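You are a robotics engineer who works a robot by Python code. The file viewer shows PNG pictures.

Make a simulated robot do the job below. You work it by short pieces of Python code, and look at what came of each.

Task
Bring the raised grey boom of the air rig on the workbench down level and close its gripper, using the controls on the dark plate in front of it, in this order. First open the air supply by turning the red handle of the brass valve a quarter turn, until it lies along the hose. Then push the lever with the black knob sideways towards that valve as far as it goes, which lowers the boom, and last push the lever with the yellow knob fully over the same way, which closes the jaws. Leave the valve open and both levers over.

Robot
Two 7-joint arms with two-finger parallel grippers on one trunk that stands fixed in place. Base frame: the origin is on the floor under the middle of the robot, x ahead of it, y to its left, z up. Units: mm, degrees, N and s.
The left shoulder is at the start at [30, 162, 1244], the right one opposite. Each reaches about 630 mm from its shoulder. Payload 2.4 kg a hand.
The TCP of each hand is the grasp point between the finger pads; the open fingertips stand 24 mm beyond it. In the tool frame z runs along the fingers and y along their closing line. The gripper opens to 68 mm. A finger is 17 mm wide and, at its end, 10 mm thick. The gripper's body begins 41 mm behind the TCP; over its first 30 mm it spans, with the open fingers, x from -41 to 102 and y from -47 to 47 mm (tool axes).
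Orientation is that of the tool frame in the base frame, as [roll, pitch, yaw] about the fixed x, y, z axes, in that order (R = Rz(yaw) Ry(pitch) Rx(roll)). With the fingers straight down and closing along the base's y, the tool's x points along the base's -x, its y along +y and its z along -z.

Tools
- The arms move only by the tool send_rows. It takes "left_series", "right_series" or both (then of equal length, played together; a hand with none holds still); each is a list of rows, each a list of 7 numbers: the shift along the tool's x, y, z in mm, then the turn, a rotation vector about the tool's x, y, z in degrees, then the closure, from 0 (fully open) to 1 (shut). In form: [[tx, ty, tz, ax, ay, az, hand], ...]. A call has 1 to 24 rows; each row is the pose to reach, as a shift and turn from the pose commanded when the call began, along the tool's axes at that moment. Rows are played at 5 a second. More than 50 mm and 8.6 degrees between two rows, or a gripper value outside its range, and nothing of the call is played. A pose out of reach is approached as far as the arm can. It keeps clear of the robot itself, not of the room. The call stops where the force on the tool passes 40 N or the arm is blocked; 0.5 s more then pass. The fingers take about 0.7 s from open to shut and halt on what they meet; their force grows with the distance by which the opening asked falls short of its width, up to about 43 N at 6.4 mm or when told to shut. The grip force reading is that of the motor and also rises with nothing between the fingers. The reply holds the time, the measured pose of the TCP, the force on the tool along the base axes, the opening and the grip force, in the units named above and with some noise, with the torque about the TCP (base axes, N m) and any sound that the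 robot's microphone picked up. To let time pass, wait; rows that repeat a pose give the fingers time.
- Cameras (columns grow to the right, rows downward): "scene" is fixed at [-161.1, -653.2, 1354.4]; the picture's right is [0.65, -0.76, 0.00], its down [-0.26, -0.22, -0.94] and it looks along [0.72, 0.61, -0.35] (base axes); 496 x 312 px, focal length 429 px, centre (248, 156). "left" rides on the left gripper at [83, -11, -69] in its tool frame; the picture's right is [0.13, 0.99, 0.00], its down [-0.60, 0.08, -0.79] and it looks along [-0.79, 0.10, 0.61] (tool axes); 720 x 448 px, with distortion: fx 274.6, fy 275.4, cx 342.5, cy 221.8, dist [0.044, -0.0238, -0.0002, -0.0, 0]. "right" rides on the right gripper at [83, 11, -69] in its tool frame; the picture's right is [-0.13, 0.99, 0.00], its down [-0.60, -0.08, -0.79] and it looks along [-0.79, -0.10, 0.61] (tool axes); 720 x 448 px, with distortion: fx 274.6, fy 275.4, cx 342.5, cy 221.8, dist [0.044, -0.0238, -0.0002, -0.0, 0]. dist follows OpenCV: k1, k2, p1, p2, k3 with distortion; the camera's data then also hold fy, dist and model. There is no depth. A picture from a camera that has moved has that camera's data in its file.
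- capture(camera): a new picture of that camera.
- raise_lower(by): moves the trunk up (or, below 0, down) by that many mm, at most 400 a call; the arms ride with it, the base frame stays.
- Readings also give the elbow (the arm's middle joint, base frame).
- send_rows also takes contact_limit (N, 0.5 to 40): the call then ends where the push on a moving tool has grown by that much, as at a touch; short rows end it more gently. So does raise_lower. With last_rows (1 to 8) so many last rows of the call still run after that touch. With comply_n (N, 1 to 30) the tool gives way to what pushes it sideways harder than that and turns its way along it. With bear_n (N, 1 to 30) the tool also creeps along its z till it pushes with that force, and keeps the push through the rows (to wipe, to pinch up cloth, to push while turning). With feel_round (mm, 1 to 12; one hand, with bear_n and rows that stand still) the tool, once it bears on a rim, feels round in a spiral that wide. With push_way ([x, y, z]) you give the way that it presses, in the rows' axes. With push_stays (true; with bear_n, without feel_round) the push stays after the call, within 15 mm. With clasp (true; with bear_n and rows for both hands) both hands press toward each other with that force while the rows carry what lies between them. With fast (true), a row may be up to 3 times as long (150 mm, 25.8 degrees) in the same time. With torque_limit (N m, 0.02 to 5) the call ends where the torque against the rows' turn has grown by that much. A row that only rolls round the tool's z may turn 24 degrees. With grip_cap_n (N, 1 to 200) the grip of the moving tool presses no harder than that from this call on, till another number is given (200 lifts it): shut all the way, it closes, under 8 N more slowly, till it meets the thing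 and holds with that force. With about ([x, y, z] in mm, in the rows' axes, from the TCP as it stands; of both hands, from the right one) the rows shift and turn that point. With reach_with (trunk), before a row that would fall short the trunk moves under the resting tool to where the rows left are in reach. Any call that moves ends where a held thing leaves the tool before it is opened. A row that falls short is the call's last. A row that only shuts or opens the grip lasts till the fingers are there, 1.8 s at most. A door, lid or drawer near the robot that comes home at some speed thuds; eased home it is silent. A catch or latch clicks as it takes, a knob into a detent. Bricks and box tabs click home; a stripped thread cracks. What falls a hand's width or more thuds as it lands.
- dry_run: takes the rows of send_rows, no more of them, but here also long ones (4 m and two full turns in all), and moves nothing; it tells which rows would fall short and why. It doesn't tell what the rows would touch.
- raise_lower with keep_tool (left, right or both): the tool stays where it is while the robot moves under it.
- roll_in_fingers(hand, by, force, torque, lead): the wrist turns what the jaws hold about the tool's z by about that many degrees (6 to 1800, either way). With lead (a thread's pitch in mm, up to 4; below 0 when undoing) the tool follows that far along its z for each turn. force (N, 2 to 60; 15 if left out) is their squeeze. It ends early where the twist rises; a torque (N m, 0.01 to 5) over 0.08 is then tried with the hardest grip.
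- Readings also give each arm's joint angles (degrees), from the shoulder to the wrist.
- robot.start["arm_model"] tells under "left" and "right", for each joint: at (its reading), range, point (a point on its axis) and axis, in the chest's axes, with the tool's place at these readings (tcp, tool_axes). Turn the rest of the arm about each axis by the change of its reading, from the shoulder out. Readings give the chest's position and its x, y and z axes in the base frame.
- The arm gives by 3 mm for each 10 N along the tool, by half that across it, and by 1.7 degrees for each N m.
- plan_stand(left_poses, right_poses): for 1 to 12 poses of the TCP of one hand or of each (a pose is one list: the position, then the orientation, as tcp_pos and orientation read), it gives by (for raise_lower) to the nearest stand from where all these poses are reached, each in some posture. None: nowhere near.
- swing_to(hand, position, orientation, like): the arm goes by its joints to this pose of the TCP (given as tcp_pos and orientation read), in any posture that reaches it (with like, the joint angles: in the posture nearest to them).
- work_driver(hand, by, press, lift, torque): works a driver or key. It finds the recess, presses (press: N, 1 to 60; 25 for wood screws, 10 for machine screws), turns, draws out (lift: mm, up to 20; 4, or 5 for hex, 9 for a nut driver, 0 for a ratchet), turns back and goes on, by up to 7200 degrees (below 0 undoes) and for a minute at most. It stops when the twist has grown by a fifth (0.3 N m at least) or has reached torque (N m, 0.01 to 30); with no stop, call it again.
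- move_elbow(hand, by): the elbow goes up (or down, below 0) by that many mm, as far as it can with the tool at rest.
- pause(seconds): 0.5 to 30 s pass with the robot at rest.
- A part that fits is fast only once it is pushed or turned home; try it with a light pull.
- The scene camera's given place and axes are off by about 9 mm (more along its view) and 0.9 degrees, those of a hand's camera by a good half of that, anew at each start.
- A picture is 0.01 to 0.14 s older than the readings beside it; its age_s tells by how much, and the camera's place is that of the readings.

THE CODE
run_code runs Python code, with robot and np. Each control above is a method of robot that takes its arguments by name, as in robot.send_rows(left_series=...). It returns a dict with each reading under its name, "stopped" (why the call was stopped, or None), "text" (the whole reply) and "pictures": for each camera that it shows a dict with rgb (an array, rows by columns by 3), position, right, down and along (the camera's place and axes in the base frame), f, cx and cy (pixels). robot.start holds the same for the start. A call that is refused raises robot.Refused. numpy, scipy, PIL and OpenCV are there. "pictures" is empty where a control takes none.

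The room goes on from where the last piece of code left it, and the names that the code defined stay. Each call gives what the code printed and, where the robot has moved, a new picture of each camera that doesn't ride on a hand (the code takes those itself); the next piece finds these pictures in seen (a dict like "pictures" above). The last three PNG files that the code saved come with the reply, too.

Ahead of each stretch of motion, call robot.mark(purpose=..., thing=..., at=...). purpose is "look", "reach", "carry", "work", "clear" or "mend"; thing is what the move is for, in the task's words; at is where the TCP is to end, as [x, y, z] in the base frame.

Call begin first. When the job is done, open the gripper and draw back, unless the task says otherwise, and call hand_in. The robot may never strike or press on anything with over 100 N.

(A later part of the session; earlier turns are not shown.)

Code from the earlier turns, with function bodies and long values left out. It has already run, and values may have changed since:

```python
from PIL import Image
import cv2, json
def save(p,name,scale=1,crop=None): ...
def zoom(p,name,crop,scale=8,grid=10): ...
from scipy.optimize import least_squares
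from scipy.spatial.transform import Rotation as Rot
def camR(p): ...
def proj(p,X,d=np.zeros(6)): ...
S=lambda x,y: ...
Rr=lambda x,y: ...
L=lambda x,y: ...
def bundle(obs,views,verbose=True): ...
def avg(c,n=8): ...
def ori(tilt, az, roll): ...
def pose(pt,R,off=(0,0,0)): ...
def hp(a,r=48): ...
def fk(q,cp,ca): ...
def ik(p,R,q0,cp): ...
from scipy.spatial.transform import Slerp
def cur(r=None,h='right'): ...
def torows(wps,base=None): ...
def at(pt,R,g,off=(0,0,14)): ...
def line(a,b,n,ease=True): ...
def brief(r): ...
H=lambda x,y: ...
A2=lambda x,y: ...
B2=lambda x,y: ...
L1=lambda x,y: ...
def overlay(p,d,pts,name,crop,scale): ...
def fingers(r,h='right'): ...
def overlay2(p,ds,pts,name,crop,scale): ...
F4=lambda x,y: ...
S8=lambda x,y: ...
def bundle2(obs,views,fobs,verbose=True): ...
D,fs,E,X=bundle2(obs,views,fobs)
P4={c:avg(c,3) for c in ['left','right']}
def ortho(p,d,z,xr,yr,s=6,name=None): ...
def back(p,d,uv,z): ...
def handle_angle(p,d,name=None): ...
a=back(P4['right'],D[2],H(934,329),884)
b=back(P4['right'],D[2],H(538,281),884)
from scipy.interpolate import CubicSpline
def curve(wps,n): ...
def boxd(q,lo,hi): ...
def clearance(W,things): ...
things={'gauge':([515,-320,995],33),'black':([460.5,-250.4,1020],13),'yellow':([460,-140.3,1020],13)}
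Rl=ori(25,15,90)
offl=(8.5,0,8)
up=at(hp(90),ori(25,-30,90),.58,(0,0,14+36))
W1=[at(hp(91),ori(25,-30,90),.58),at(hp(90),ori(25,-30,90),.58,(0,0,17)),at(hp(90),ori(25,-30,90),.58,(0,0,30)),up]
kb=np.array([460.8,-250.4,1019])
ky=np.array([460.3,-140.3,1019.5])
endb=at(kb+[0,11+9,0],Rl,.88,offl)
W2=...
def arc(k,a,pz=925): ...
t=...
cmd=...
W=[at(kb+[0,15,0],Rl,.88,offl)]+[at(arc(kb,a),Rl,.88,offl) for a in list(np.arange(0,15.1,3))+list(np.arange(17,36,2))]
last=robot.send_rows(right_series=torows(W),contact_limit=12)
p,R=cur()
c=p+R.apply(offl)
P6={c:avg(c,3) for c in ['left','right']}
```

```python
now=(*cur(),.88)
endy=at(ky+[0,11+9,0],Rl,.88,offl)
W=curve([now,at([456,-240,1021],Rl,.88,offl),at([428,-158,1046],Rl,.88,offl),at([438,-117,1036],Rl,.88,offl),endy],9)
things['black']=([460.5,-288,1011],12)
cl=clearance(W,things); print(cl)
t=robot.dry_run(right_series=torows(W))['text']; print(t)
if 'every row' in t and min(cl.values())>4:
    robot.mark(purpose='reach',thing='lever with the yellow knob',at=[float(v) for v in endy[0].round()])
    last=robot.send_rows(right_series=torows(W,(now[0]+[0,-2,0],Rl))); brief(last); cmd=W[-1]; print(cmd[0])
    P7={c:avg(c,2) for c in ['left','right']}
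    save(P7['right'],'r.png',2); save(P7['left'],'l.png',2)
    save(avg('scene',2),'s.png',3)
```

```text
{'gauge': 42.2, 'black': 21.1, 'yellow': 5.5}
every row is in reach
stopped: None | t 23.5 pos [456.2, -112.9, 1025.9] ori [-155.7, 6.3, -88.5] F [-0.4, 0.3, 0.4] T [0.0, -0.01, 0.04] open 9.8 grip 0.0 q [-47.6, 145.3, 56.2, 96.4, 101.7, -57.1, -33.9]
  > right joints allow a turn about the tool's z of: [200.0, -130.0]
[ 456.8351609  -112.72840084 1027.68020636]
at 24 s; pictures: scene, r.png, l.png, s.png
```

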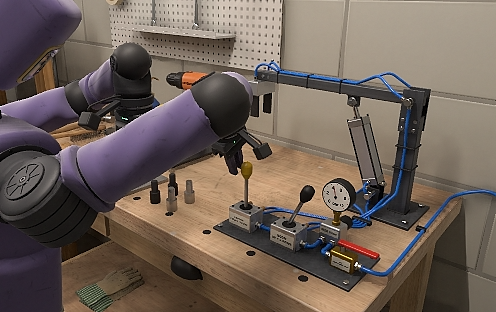

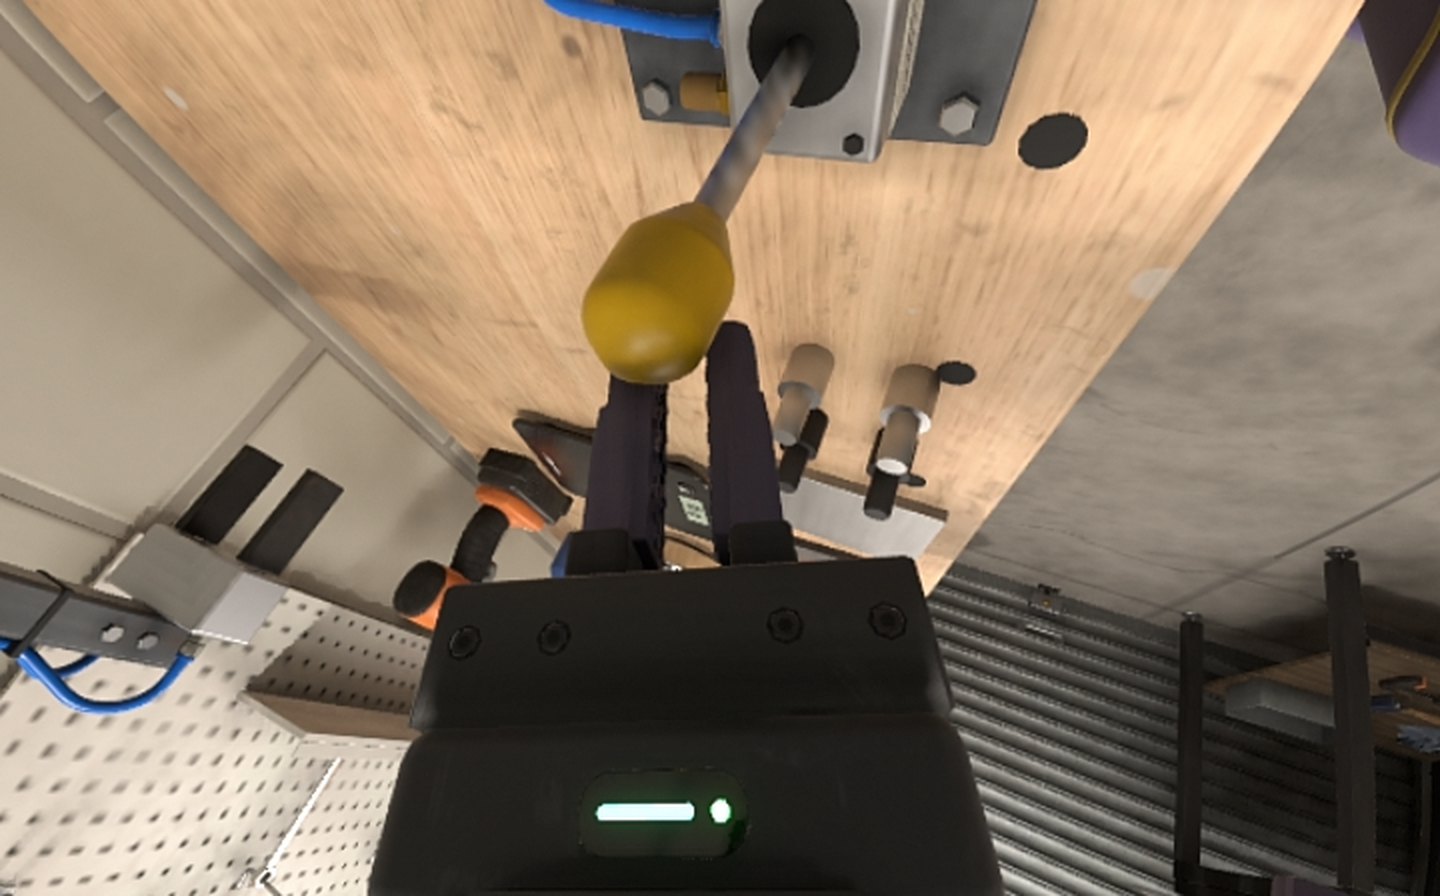

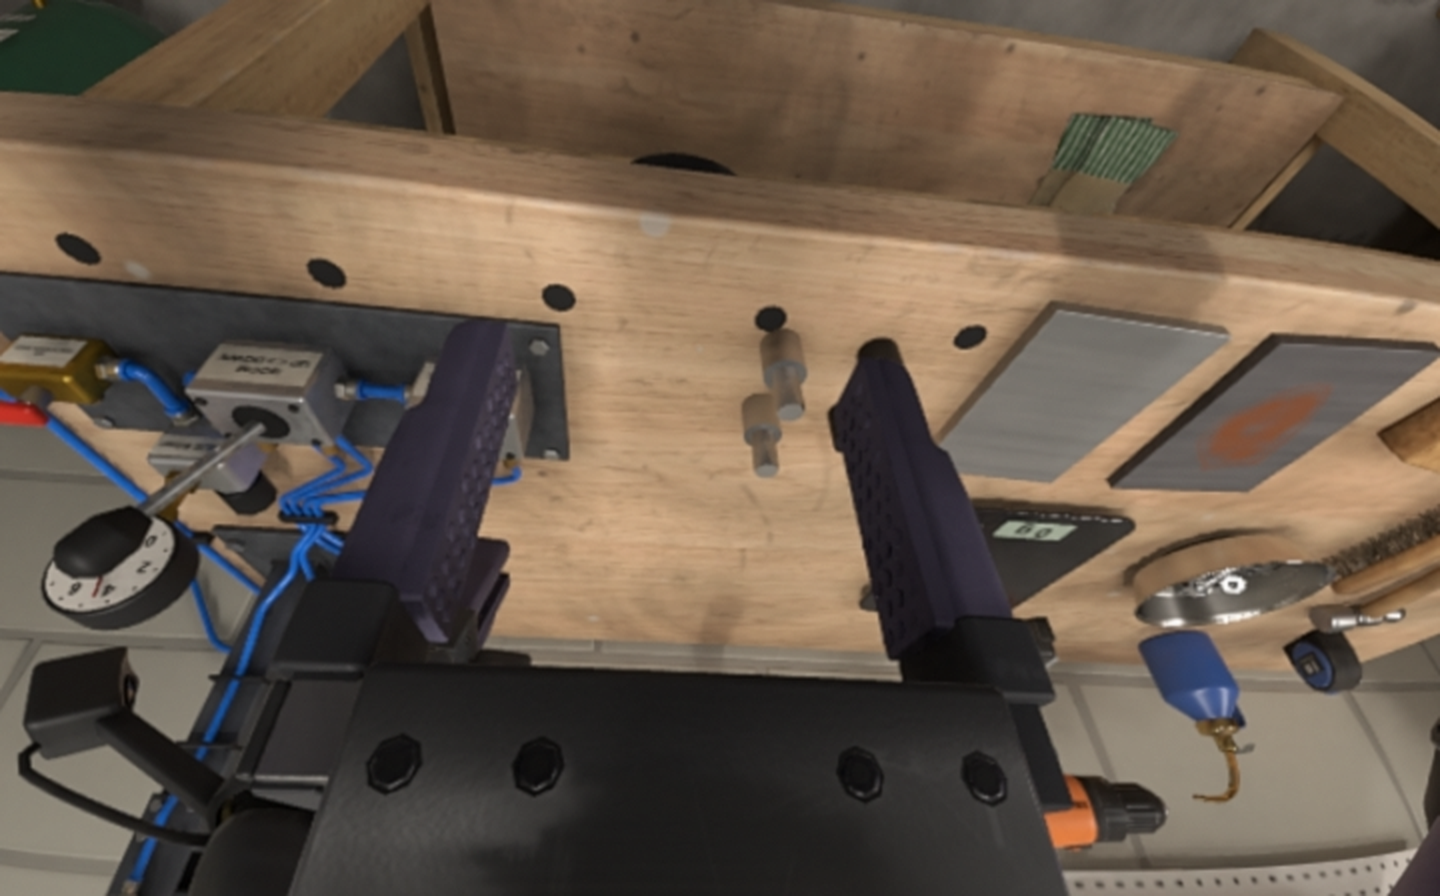

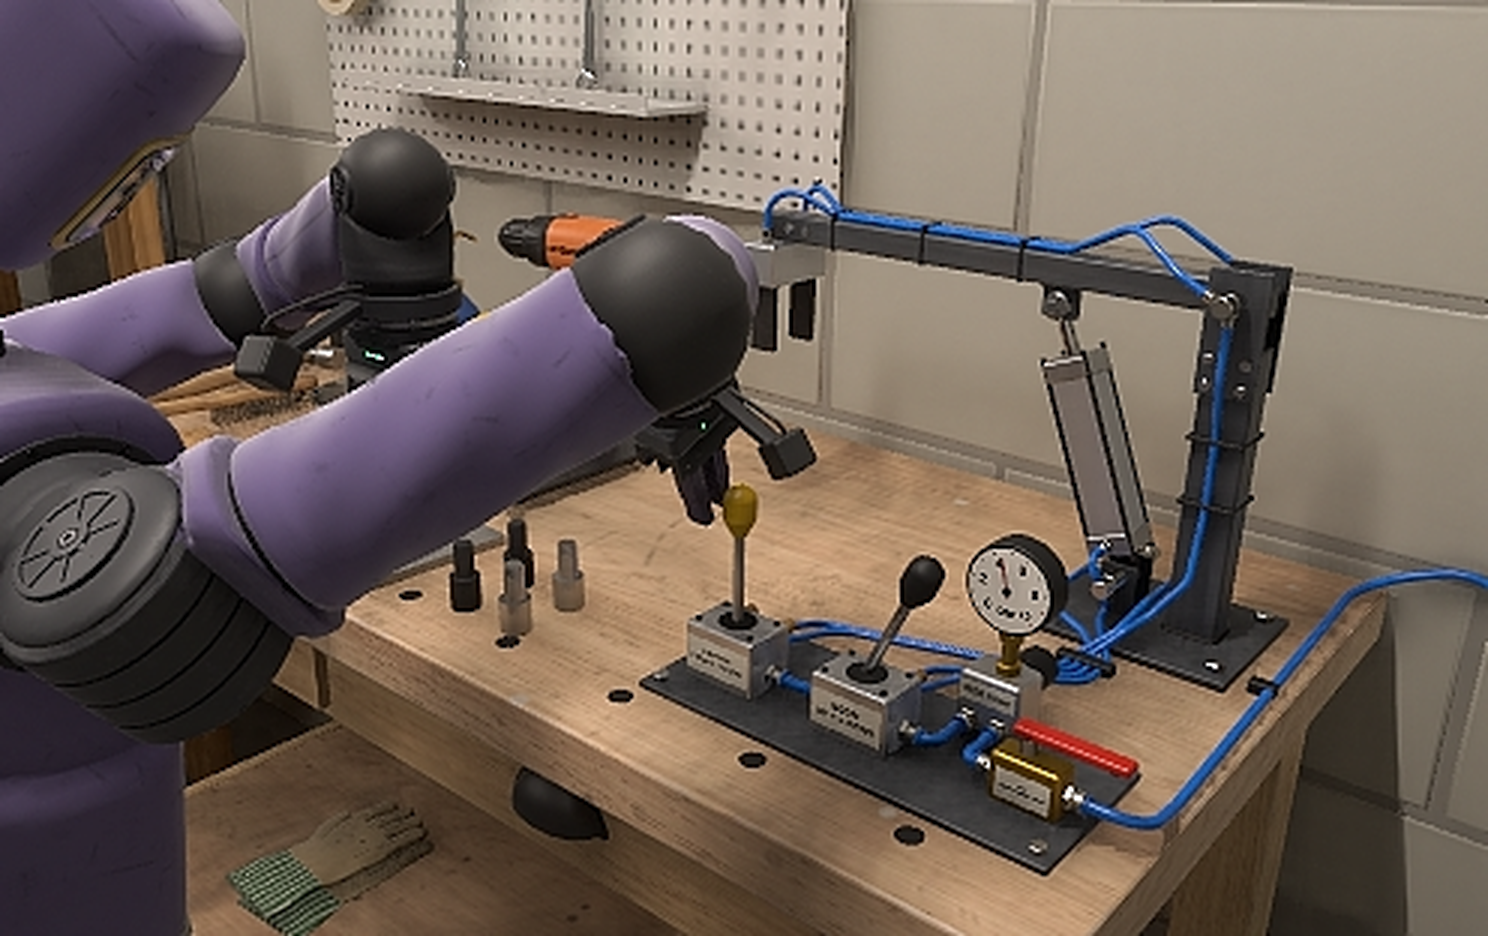

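```python
s1=avg('scene',2)
df=np.abs(cv2.GaussianBlur(s1['rgb'].astype(float)-seen['scene']['rgb'].astype(float),(3,3),0))[50:125,250:400].max(); print('boom change',df)
def backx(p,d,uv,x): return least_squares(lambda v:proj(p,np.r_[x,v],d)[0]-uv,[-200,1000]).x
T3=lambda x,y:(x/3-.5,y/3-.5)
a=backx(s1,D[0],T3(830,247),670); b=backx(s1,D[0],T3(1200,308),670); slope=np.degrees(np.arctan2((a-b)[1],(a-b)[0])); print(a,b,'boom slope',slope)
if df<35 and abs(slope)<3:
    ky=np.array([462.3,-140.3,1019.0])
    W=[at(ky+[0,15,0],Rl,.88,offl)]+[at(arc(ky,a),Rl,.88,offl) for a in list(np.arange(0,15.1,3))+list(np.arange(17,34,2))]
    robot.mark(purpose='work',thing='lever with the yellow knob',at=[float(v) for v in at(arc(ky,22),Rl,.88,offl)[0].round()])
    last=robot.send_rows(right_series=torows(W),contact_limit=12); brief(last)
    p,R=cur(); c=p+R.apply(offl); print(c)
    P8={c:avg(c,2) for c in ['right']}
    save(P8['right'],'r.png',2)
    save(avg('scene',2),'s.png',3)
```

```text
boom change 2.1875
[ -54.04982601 1154.80912689] [-356.39519193 1155.88632556] boom slope -0.20413303218515005
stopped: stopped in row 14 (right hand): the force on the tool changed by as much as was asked; the commanded pose now lies on the row's line, as far along as the tool got | t 26.9 pos [459.0, -155.1, 1021.8] ori [-155.4, 6.7, -88.1] F [-0.3, 6.3, 1.7] T [0.09, 0.02, 0.03] open 9.8 grip 0.0 q [-47.5, 137.6, 54.4, 96.2, 101.9, -56.7, -42.2]
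  > right joints allow a turn about the tool's z of: [220.0, -130.0]
  > heard: click
  > stopped in row 14 (right hand): the force on the tool changed by as much as was asked; the commanded pose now lies on the row's line, as far along as the tool got
[ 462.58017266 -162.57871096 1013.5840858 ]
at 27 s; pictures: scene, r.png, s.png
```

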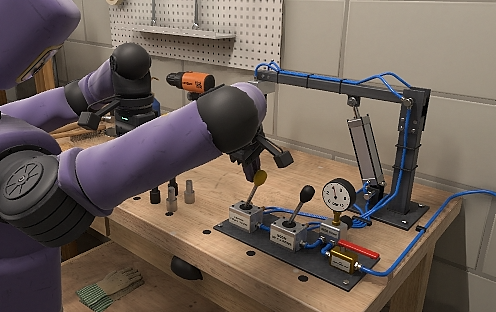

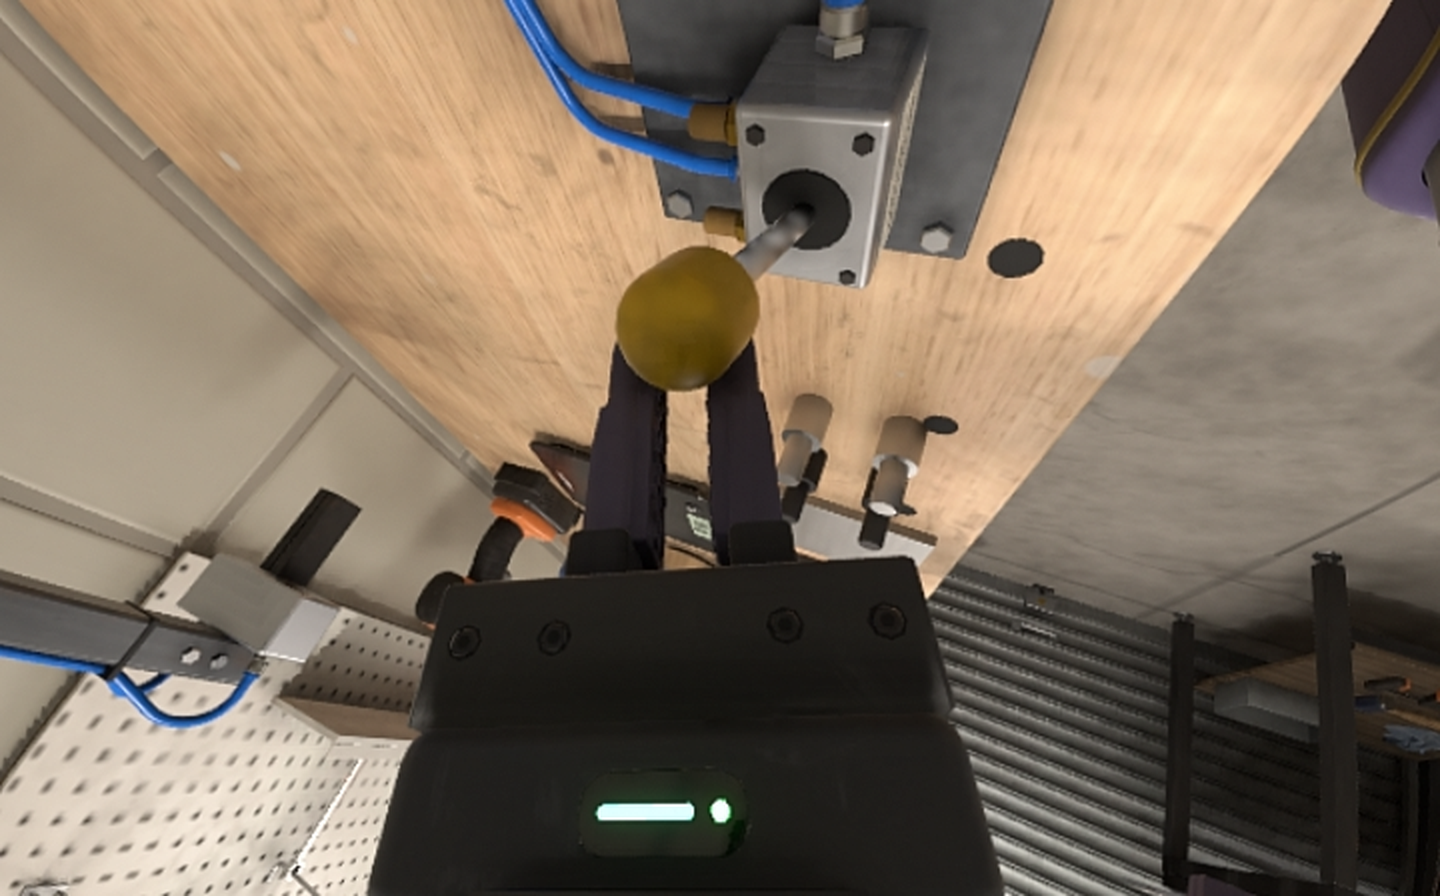

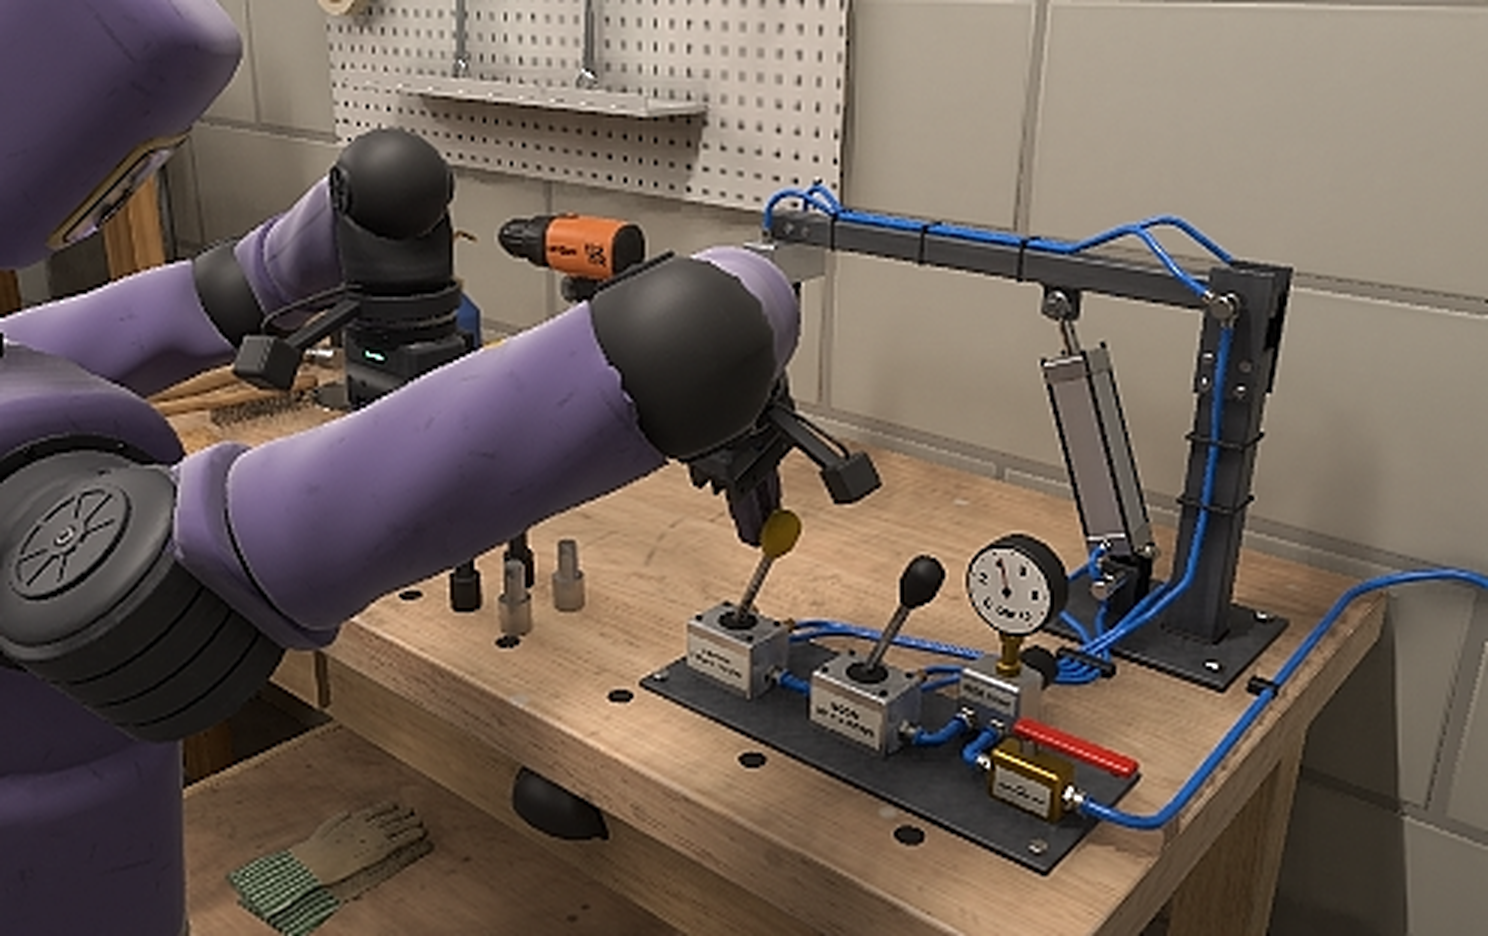

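```python
now=(*cur(),.88)
fin=(np.array([335,-230,1115.]),ori(15,15,80),0.)
W=curve([now,(now[0]+[-5,12,12],Rl,.88),(now[0]+[-35,2,52],Rl,.8),fin],8)
things['yellow']=([461,-176,1012],12)
cl=clearance(W,things); print(cl)
rows=torows(W)
t=robot.dry_run(right_series=rows)['text']; print(t)
if 'every row' in t and min(cl.values())>4:
    robot.mark(purpose='clear',thing='lever with the yellow knob',at=[335,-230,1115])
    last=robot.send_rows(right_series=rows); brief(last)
    P9={c:avg(c,3) for c in ['right','left','scene']}
    save(P9['right'],'r.png',2); save(P9['left'],'l.png',2); save(P9['scene'],'s.png',3)
    handle_angle(P9['scene'],D[0])
```

```text
{'gauge': 78.9, 'black': 52.2, 'yellow': 14.7}
every row is in reach
stopped: None | t 29.0 pos [334.4, -232.8, 1116.1] ori [-166.3, 5.9, -100.0] F [-1.1, 1.1, 0.2] T [-0.01, -0.02, -0.01] open 67.8 grip 0.0 q [-19.0, 117.8, 53.4, 109.4, 115.7, -90.0, -38.5]
  > right joints allow a turn about the tool's z of: [230.0, -130.0]
y range -359.33333333333667 -433.66666666667845
edge x at pivot 439.7 angle 102.3
edge x at pivot 470.1 angle 90.2
at 29 s; pictures: scene, r.png, l.png, s.png
```

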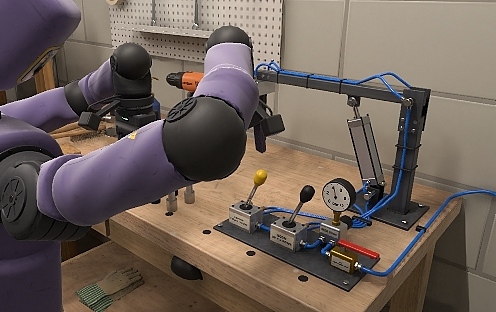

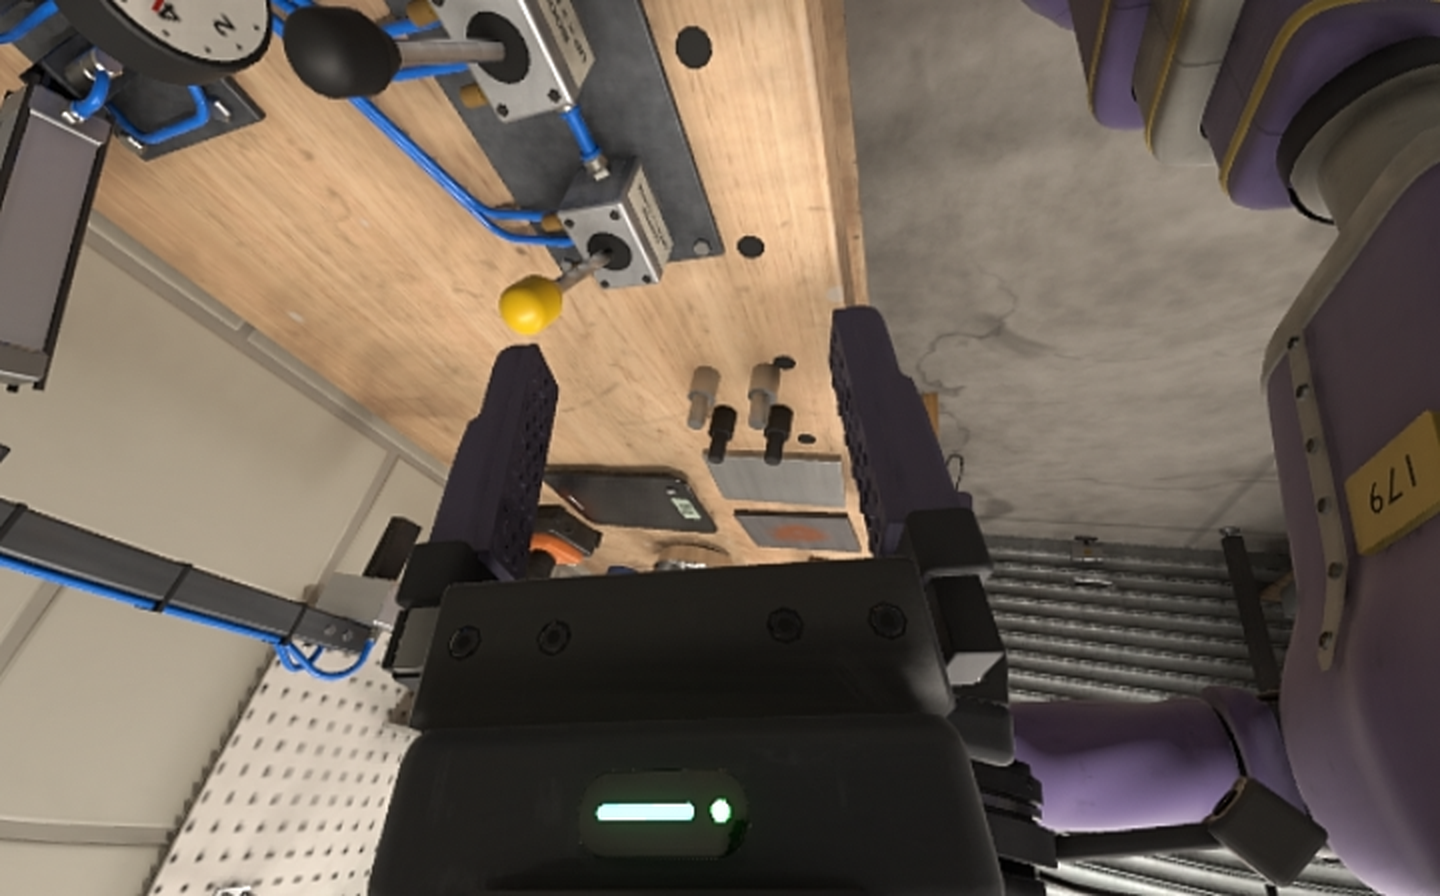

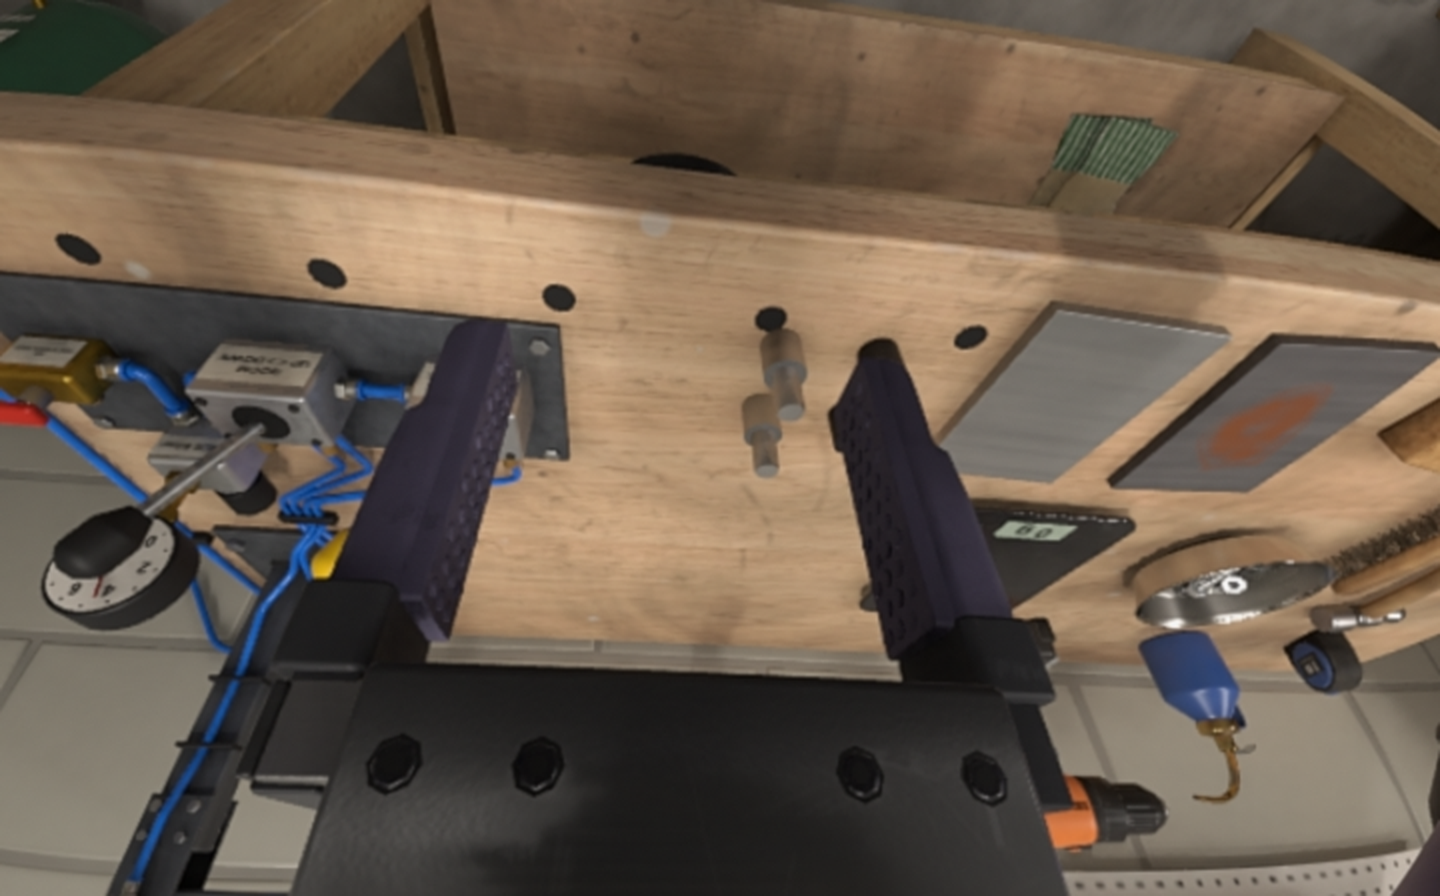

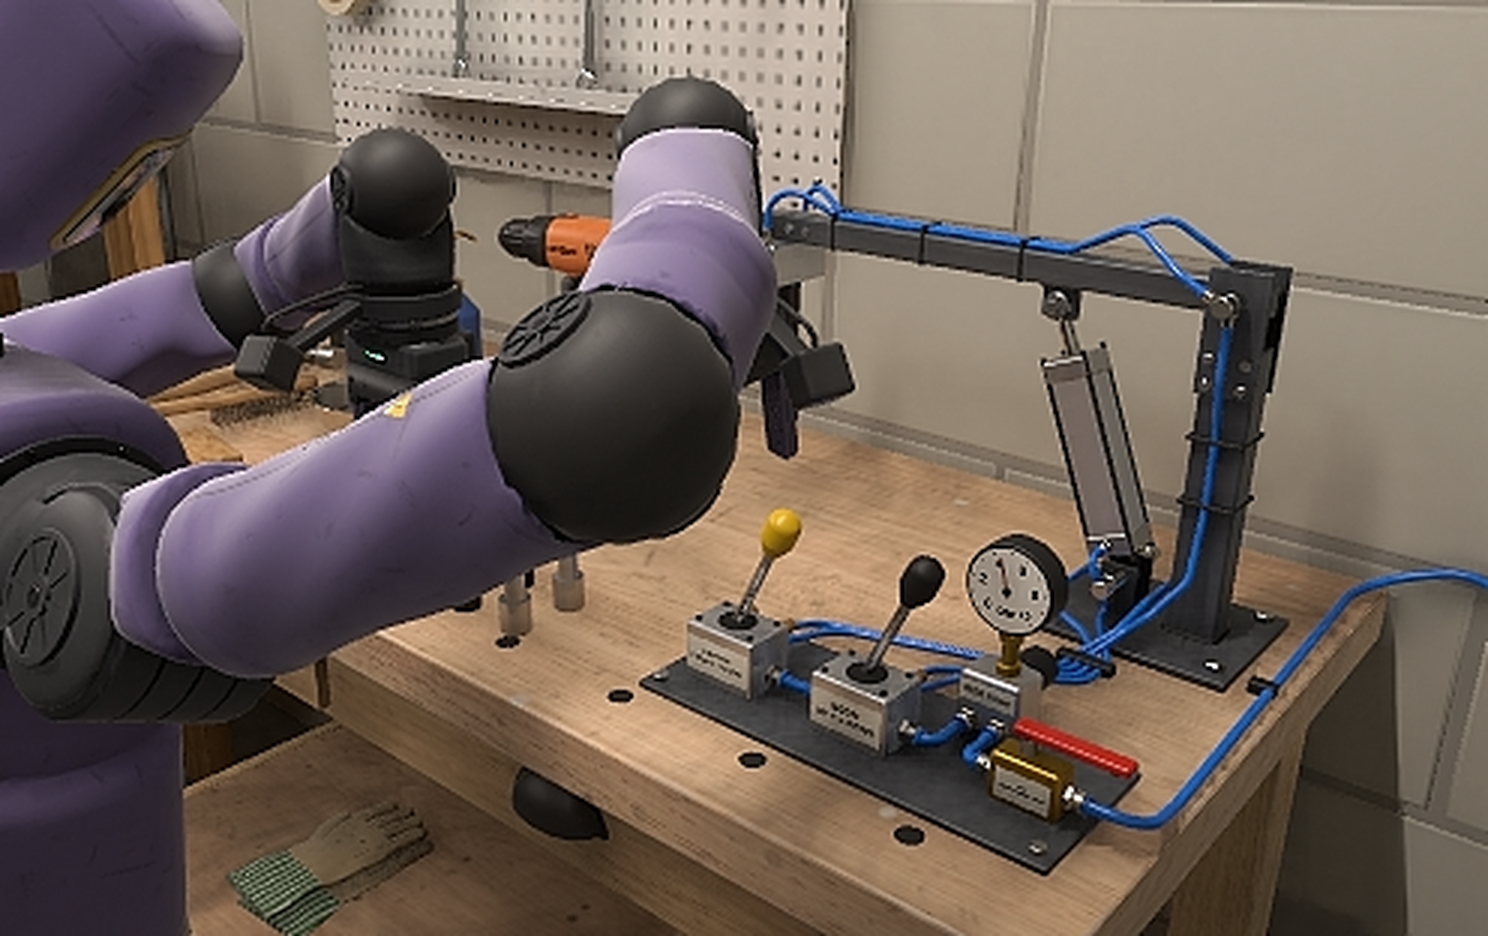

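Request:
hand_in()

```text
Handed in.
```

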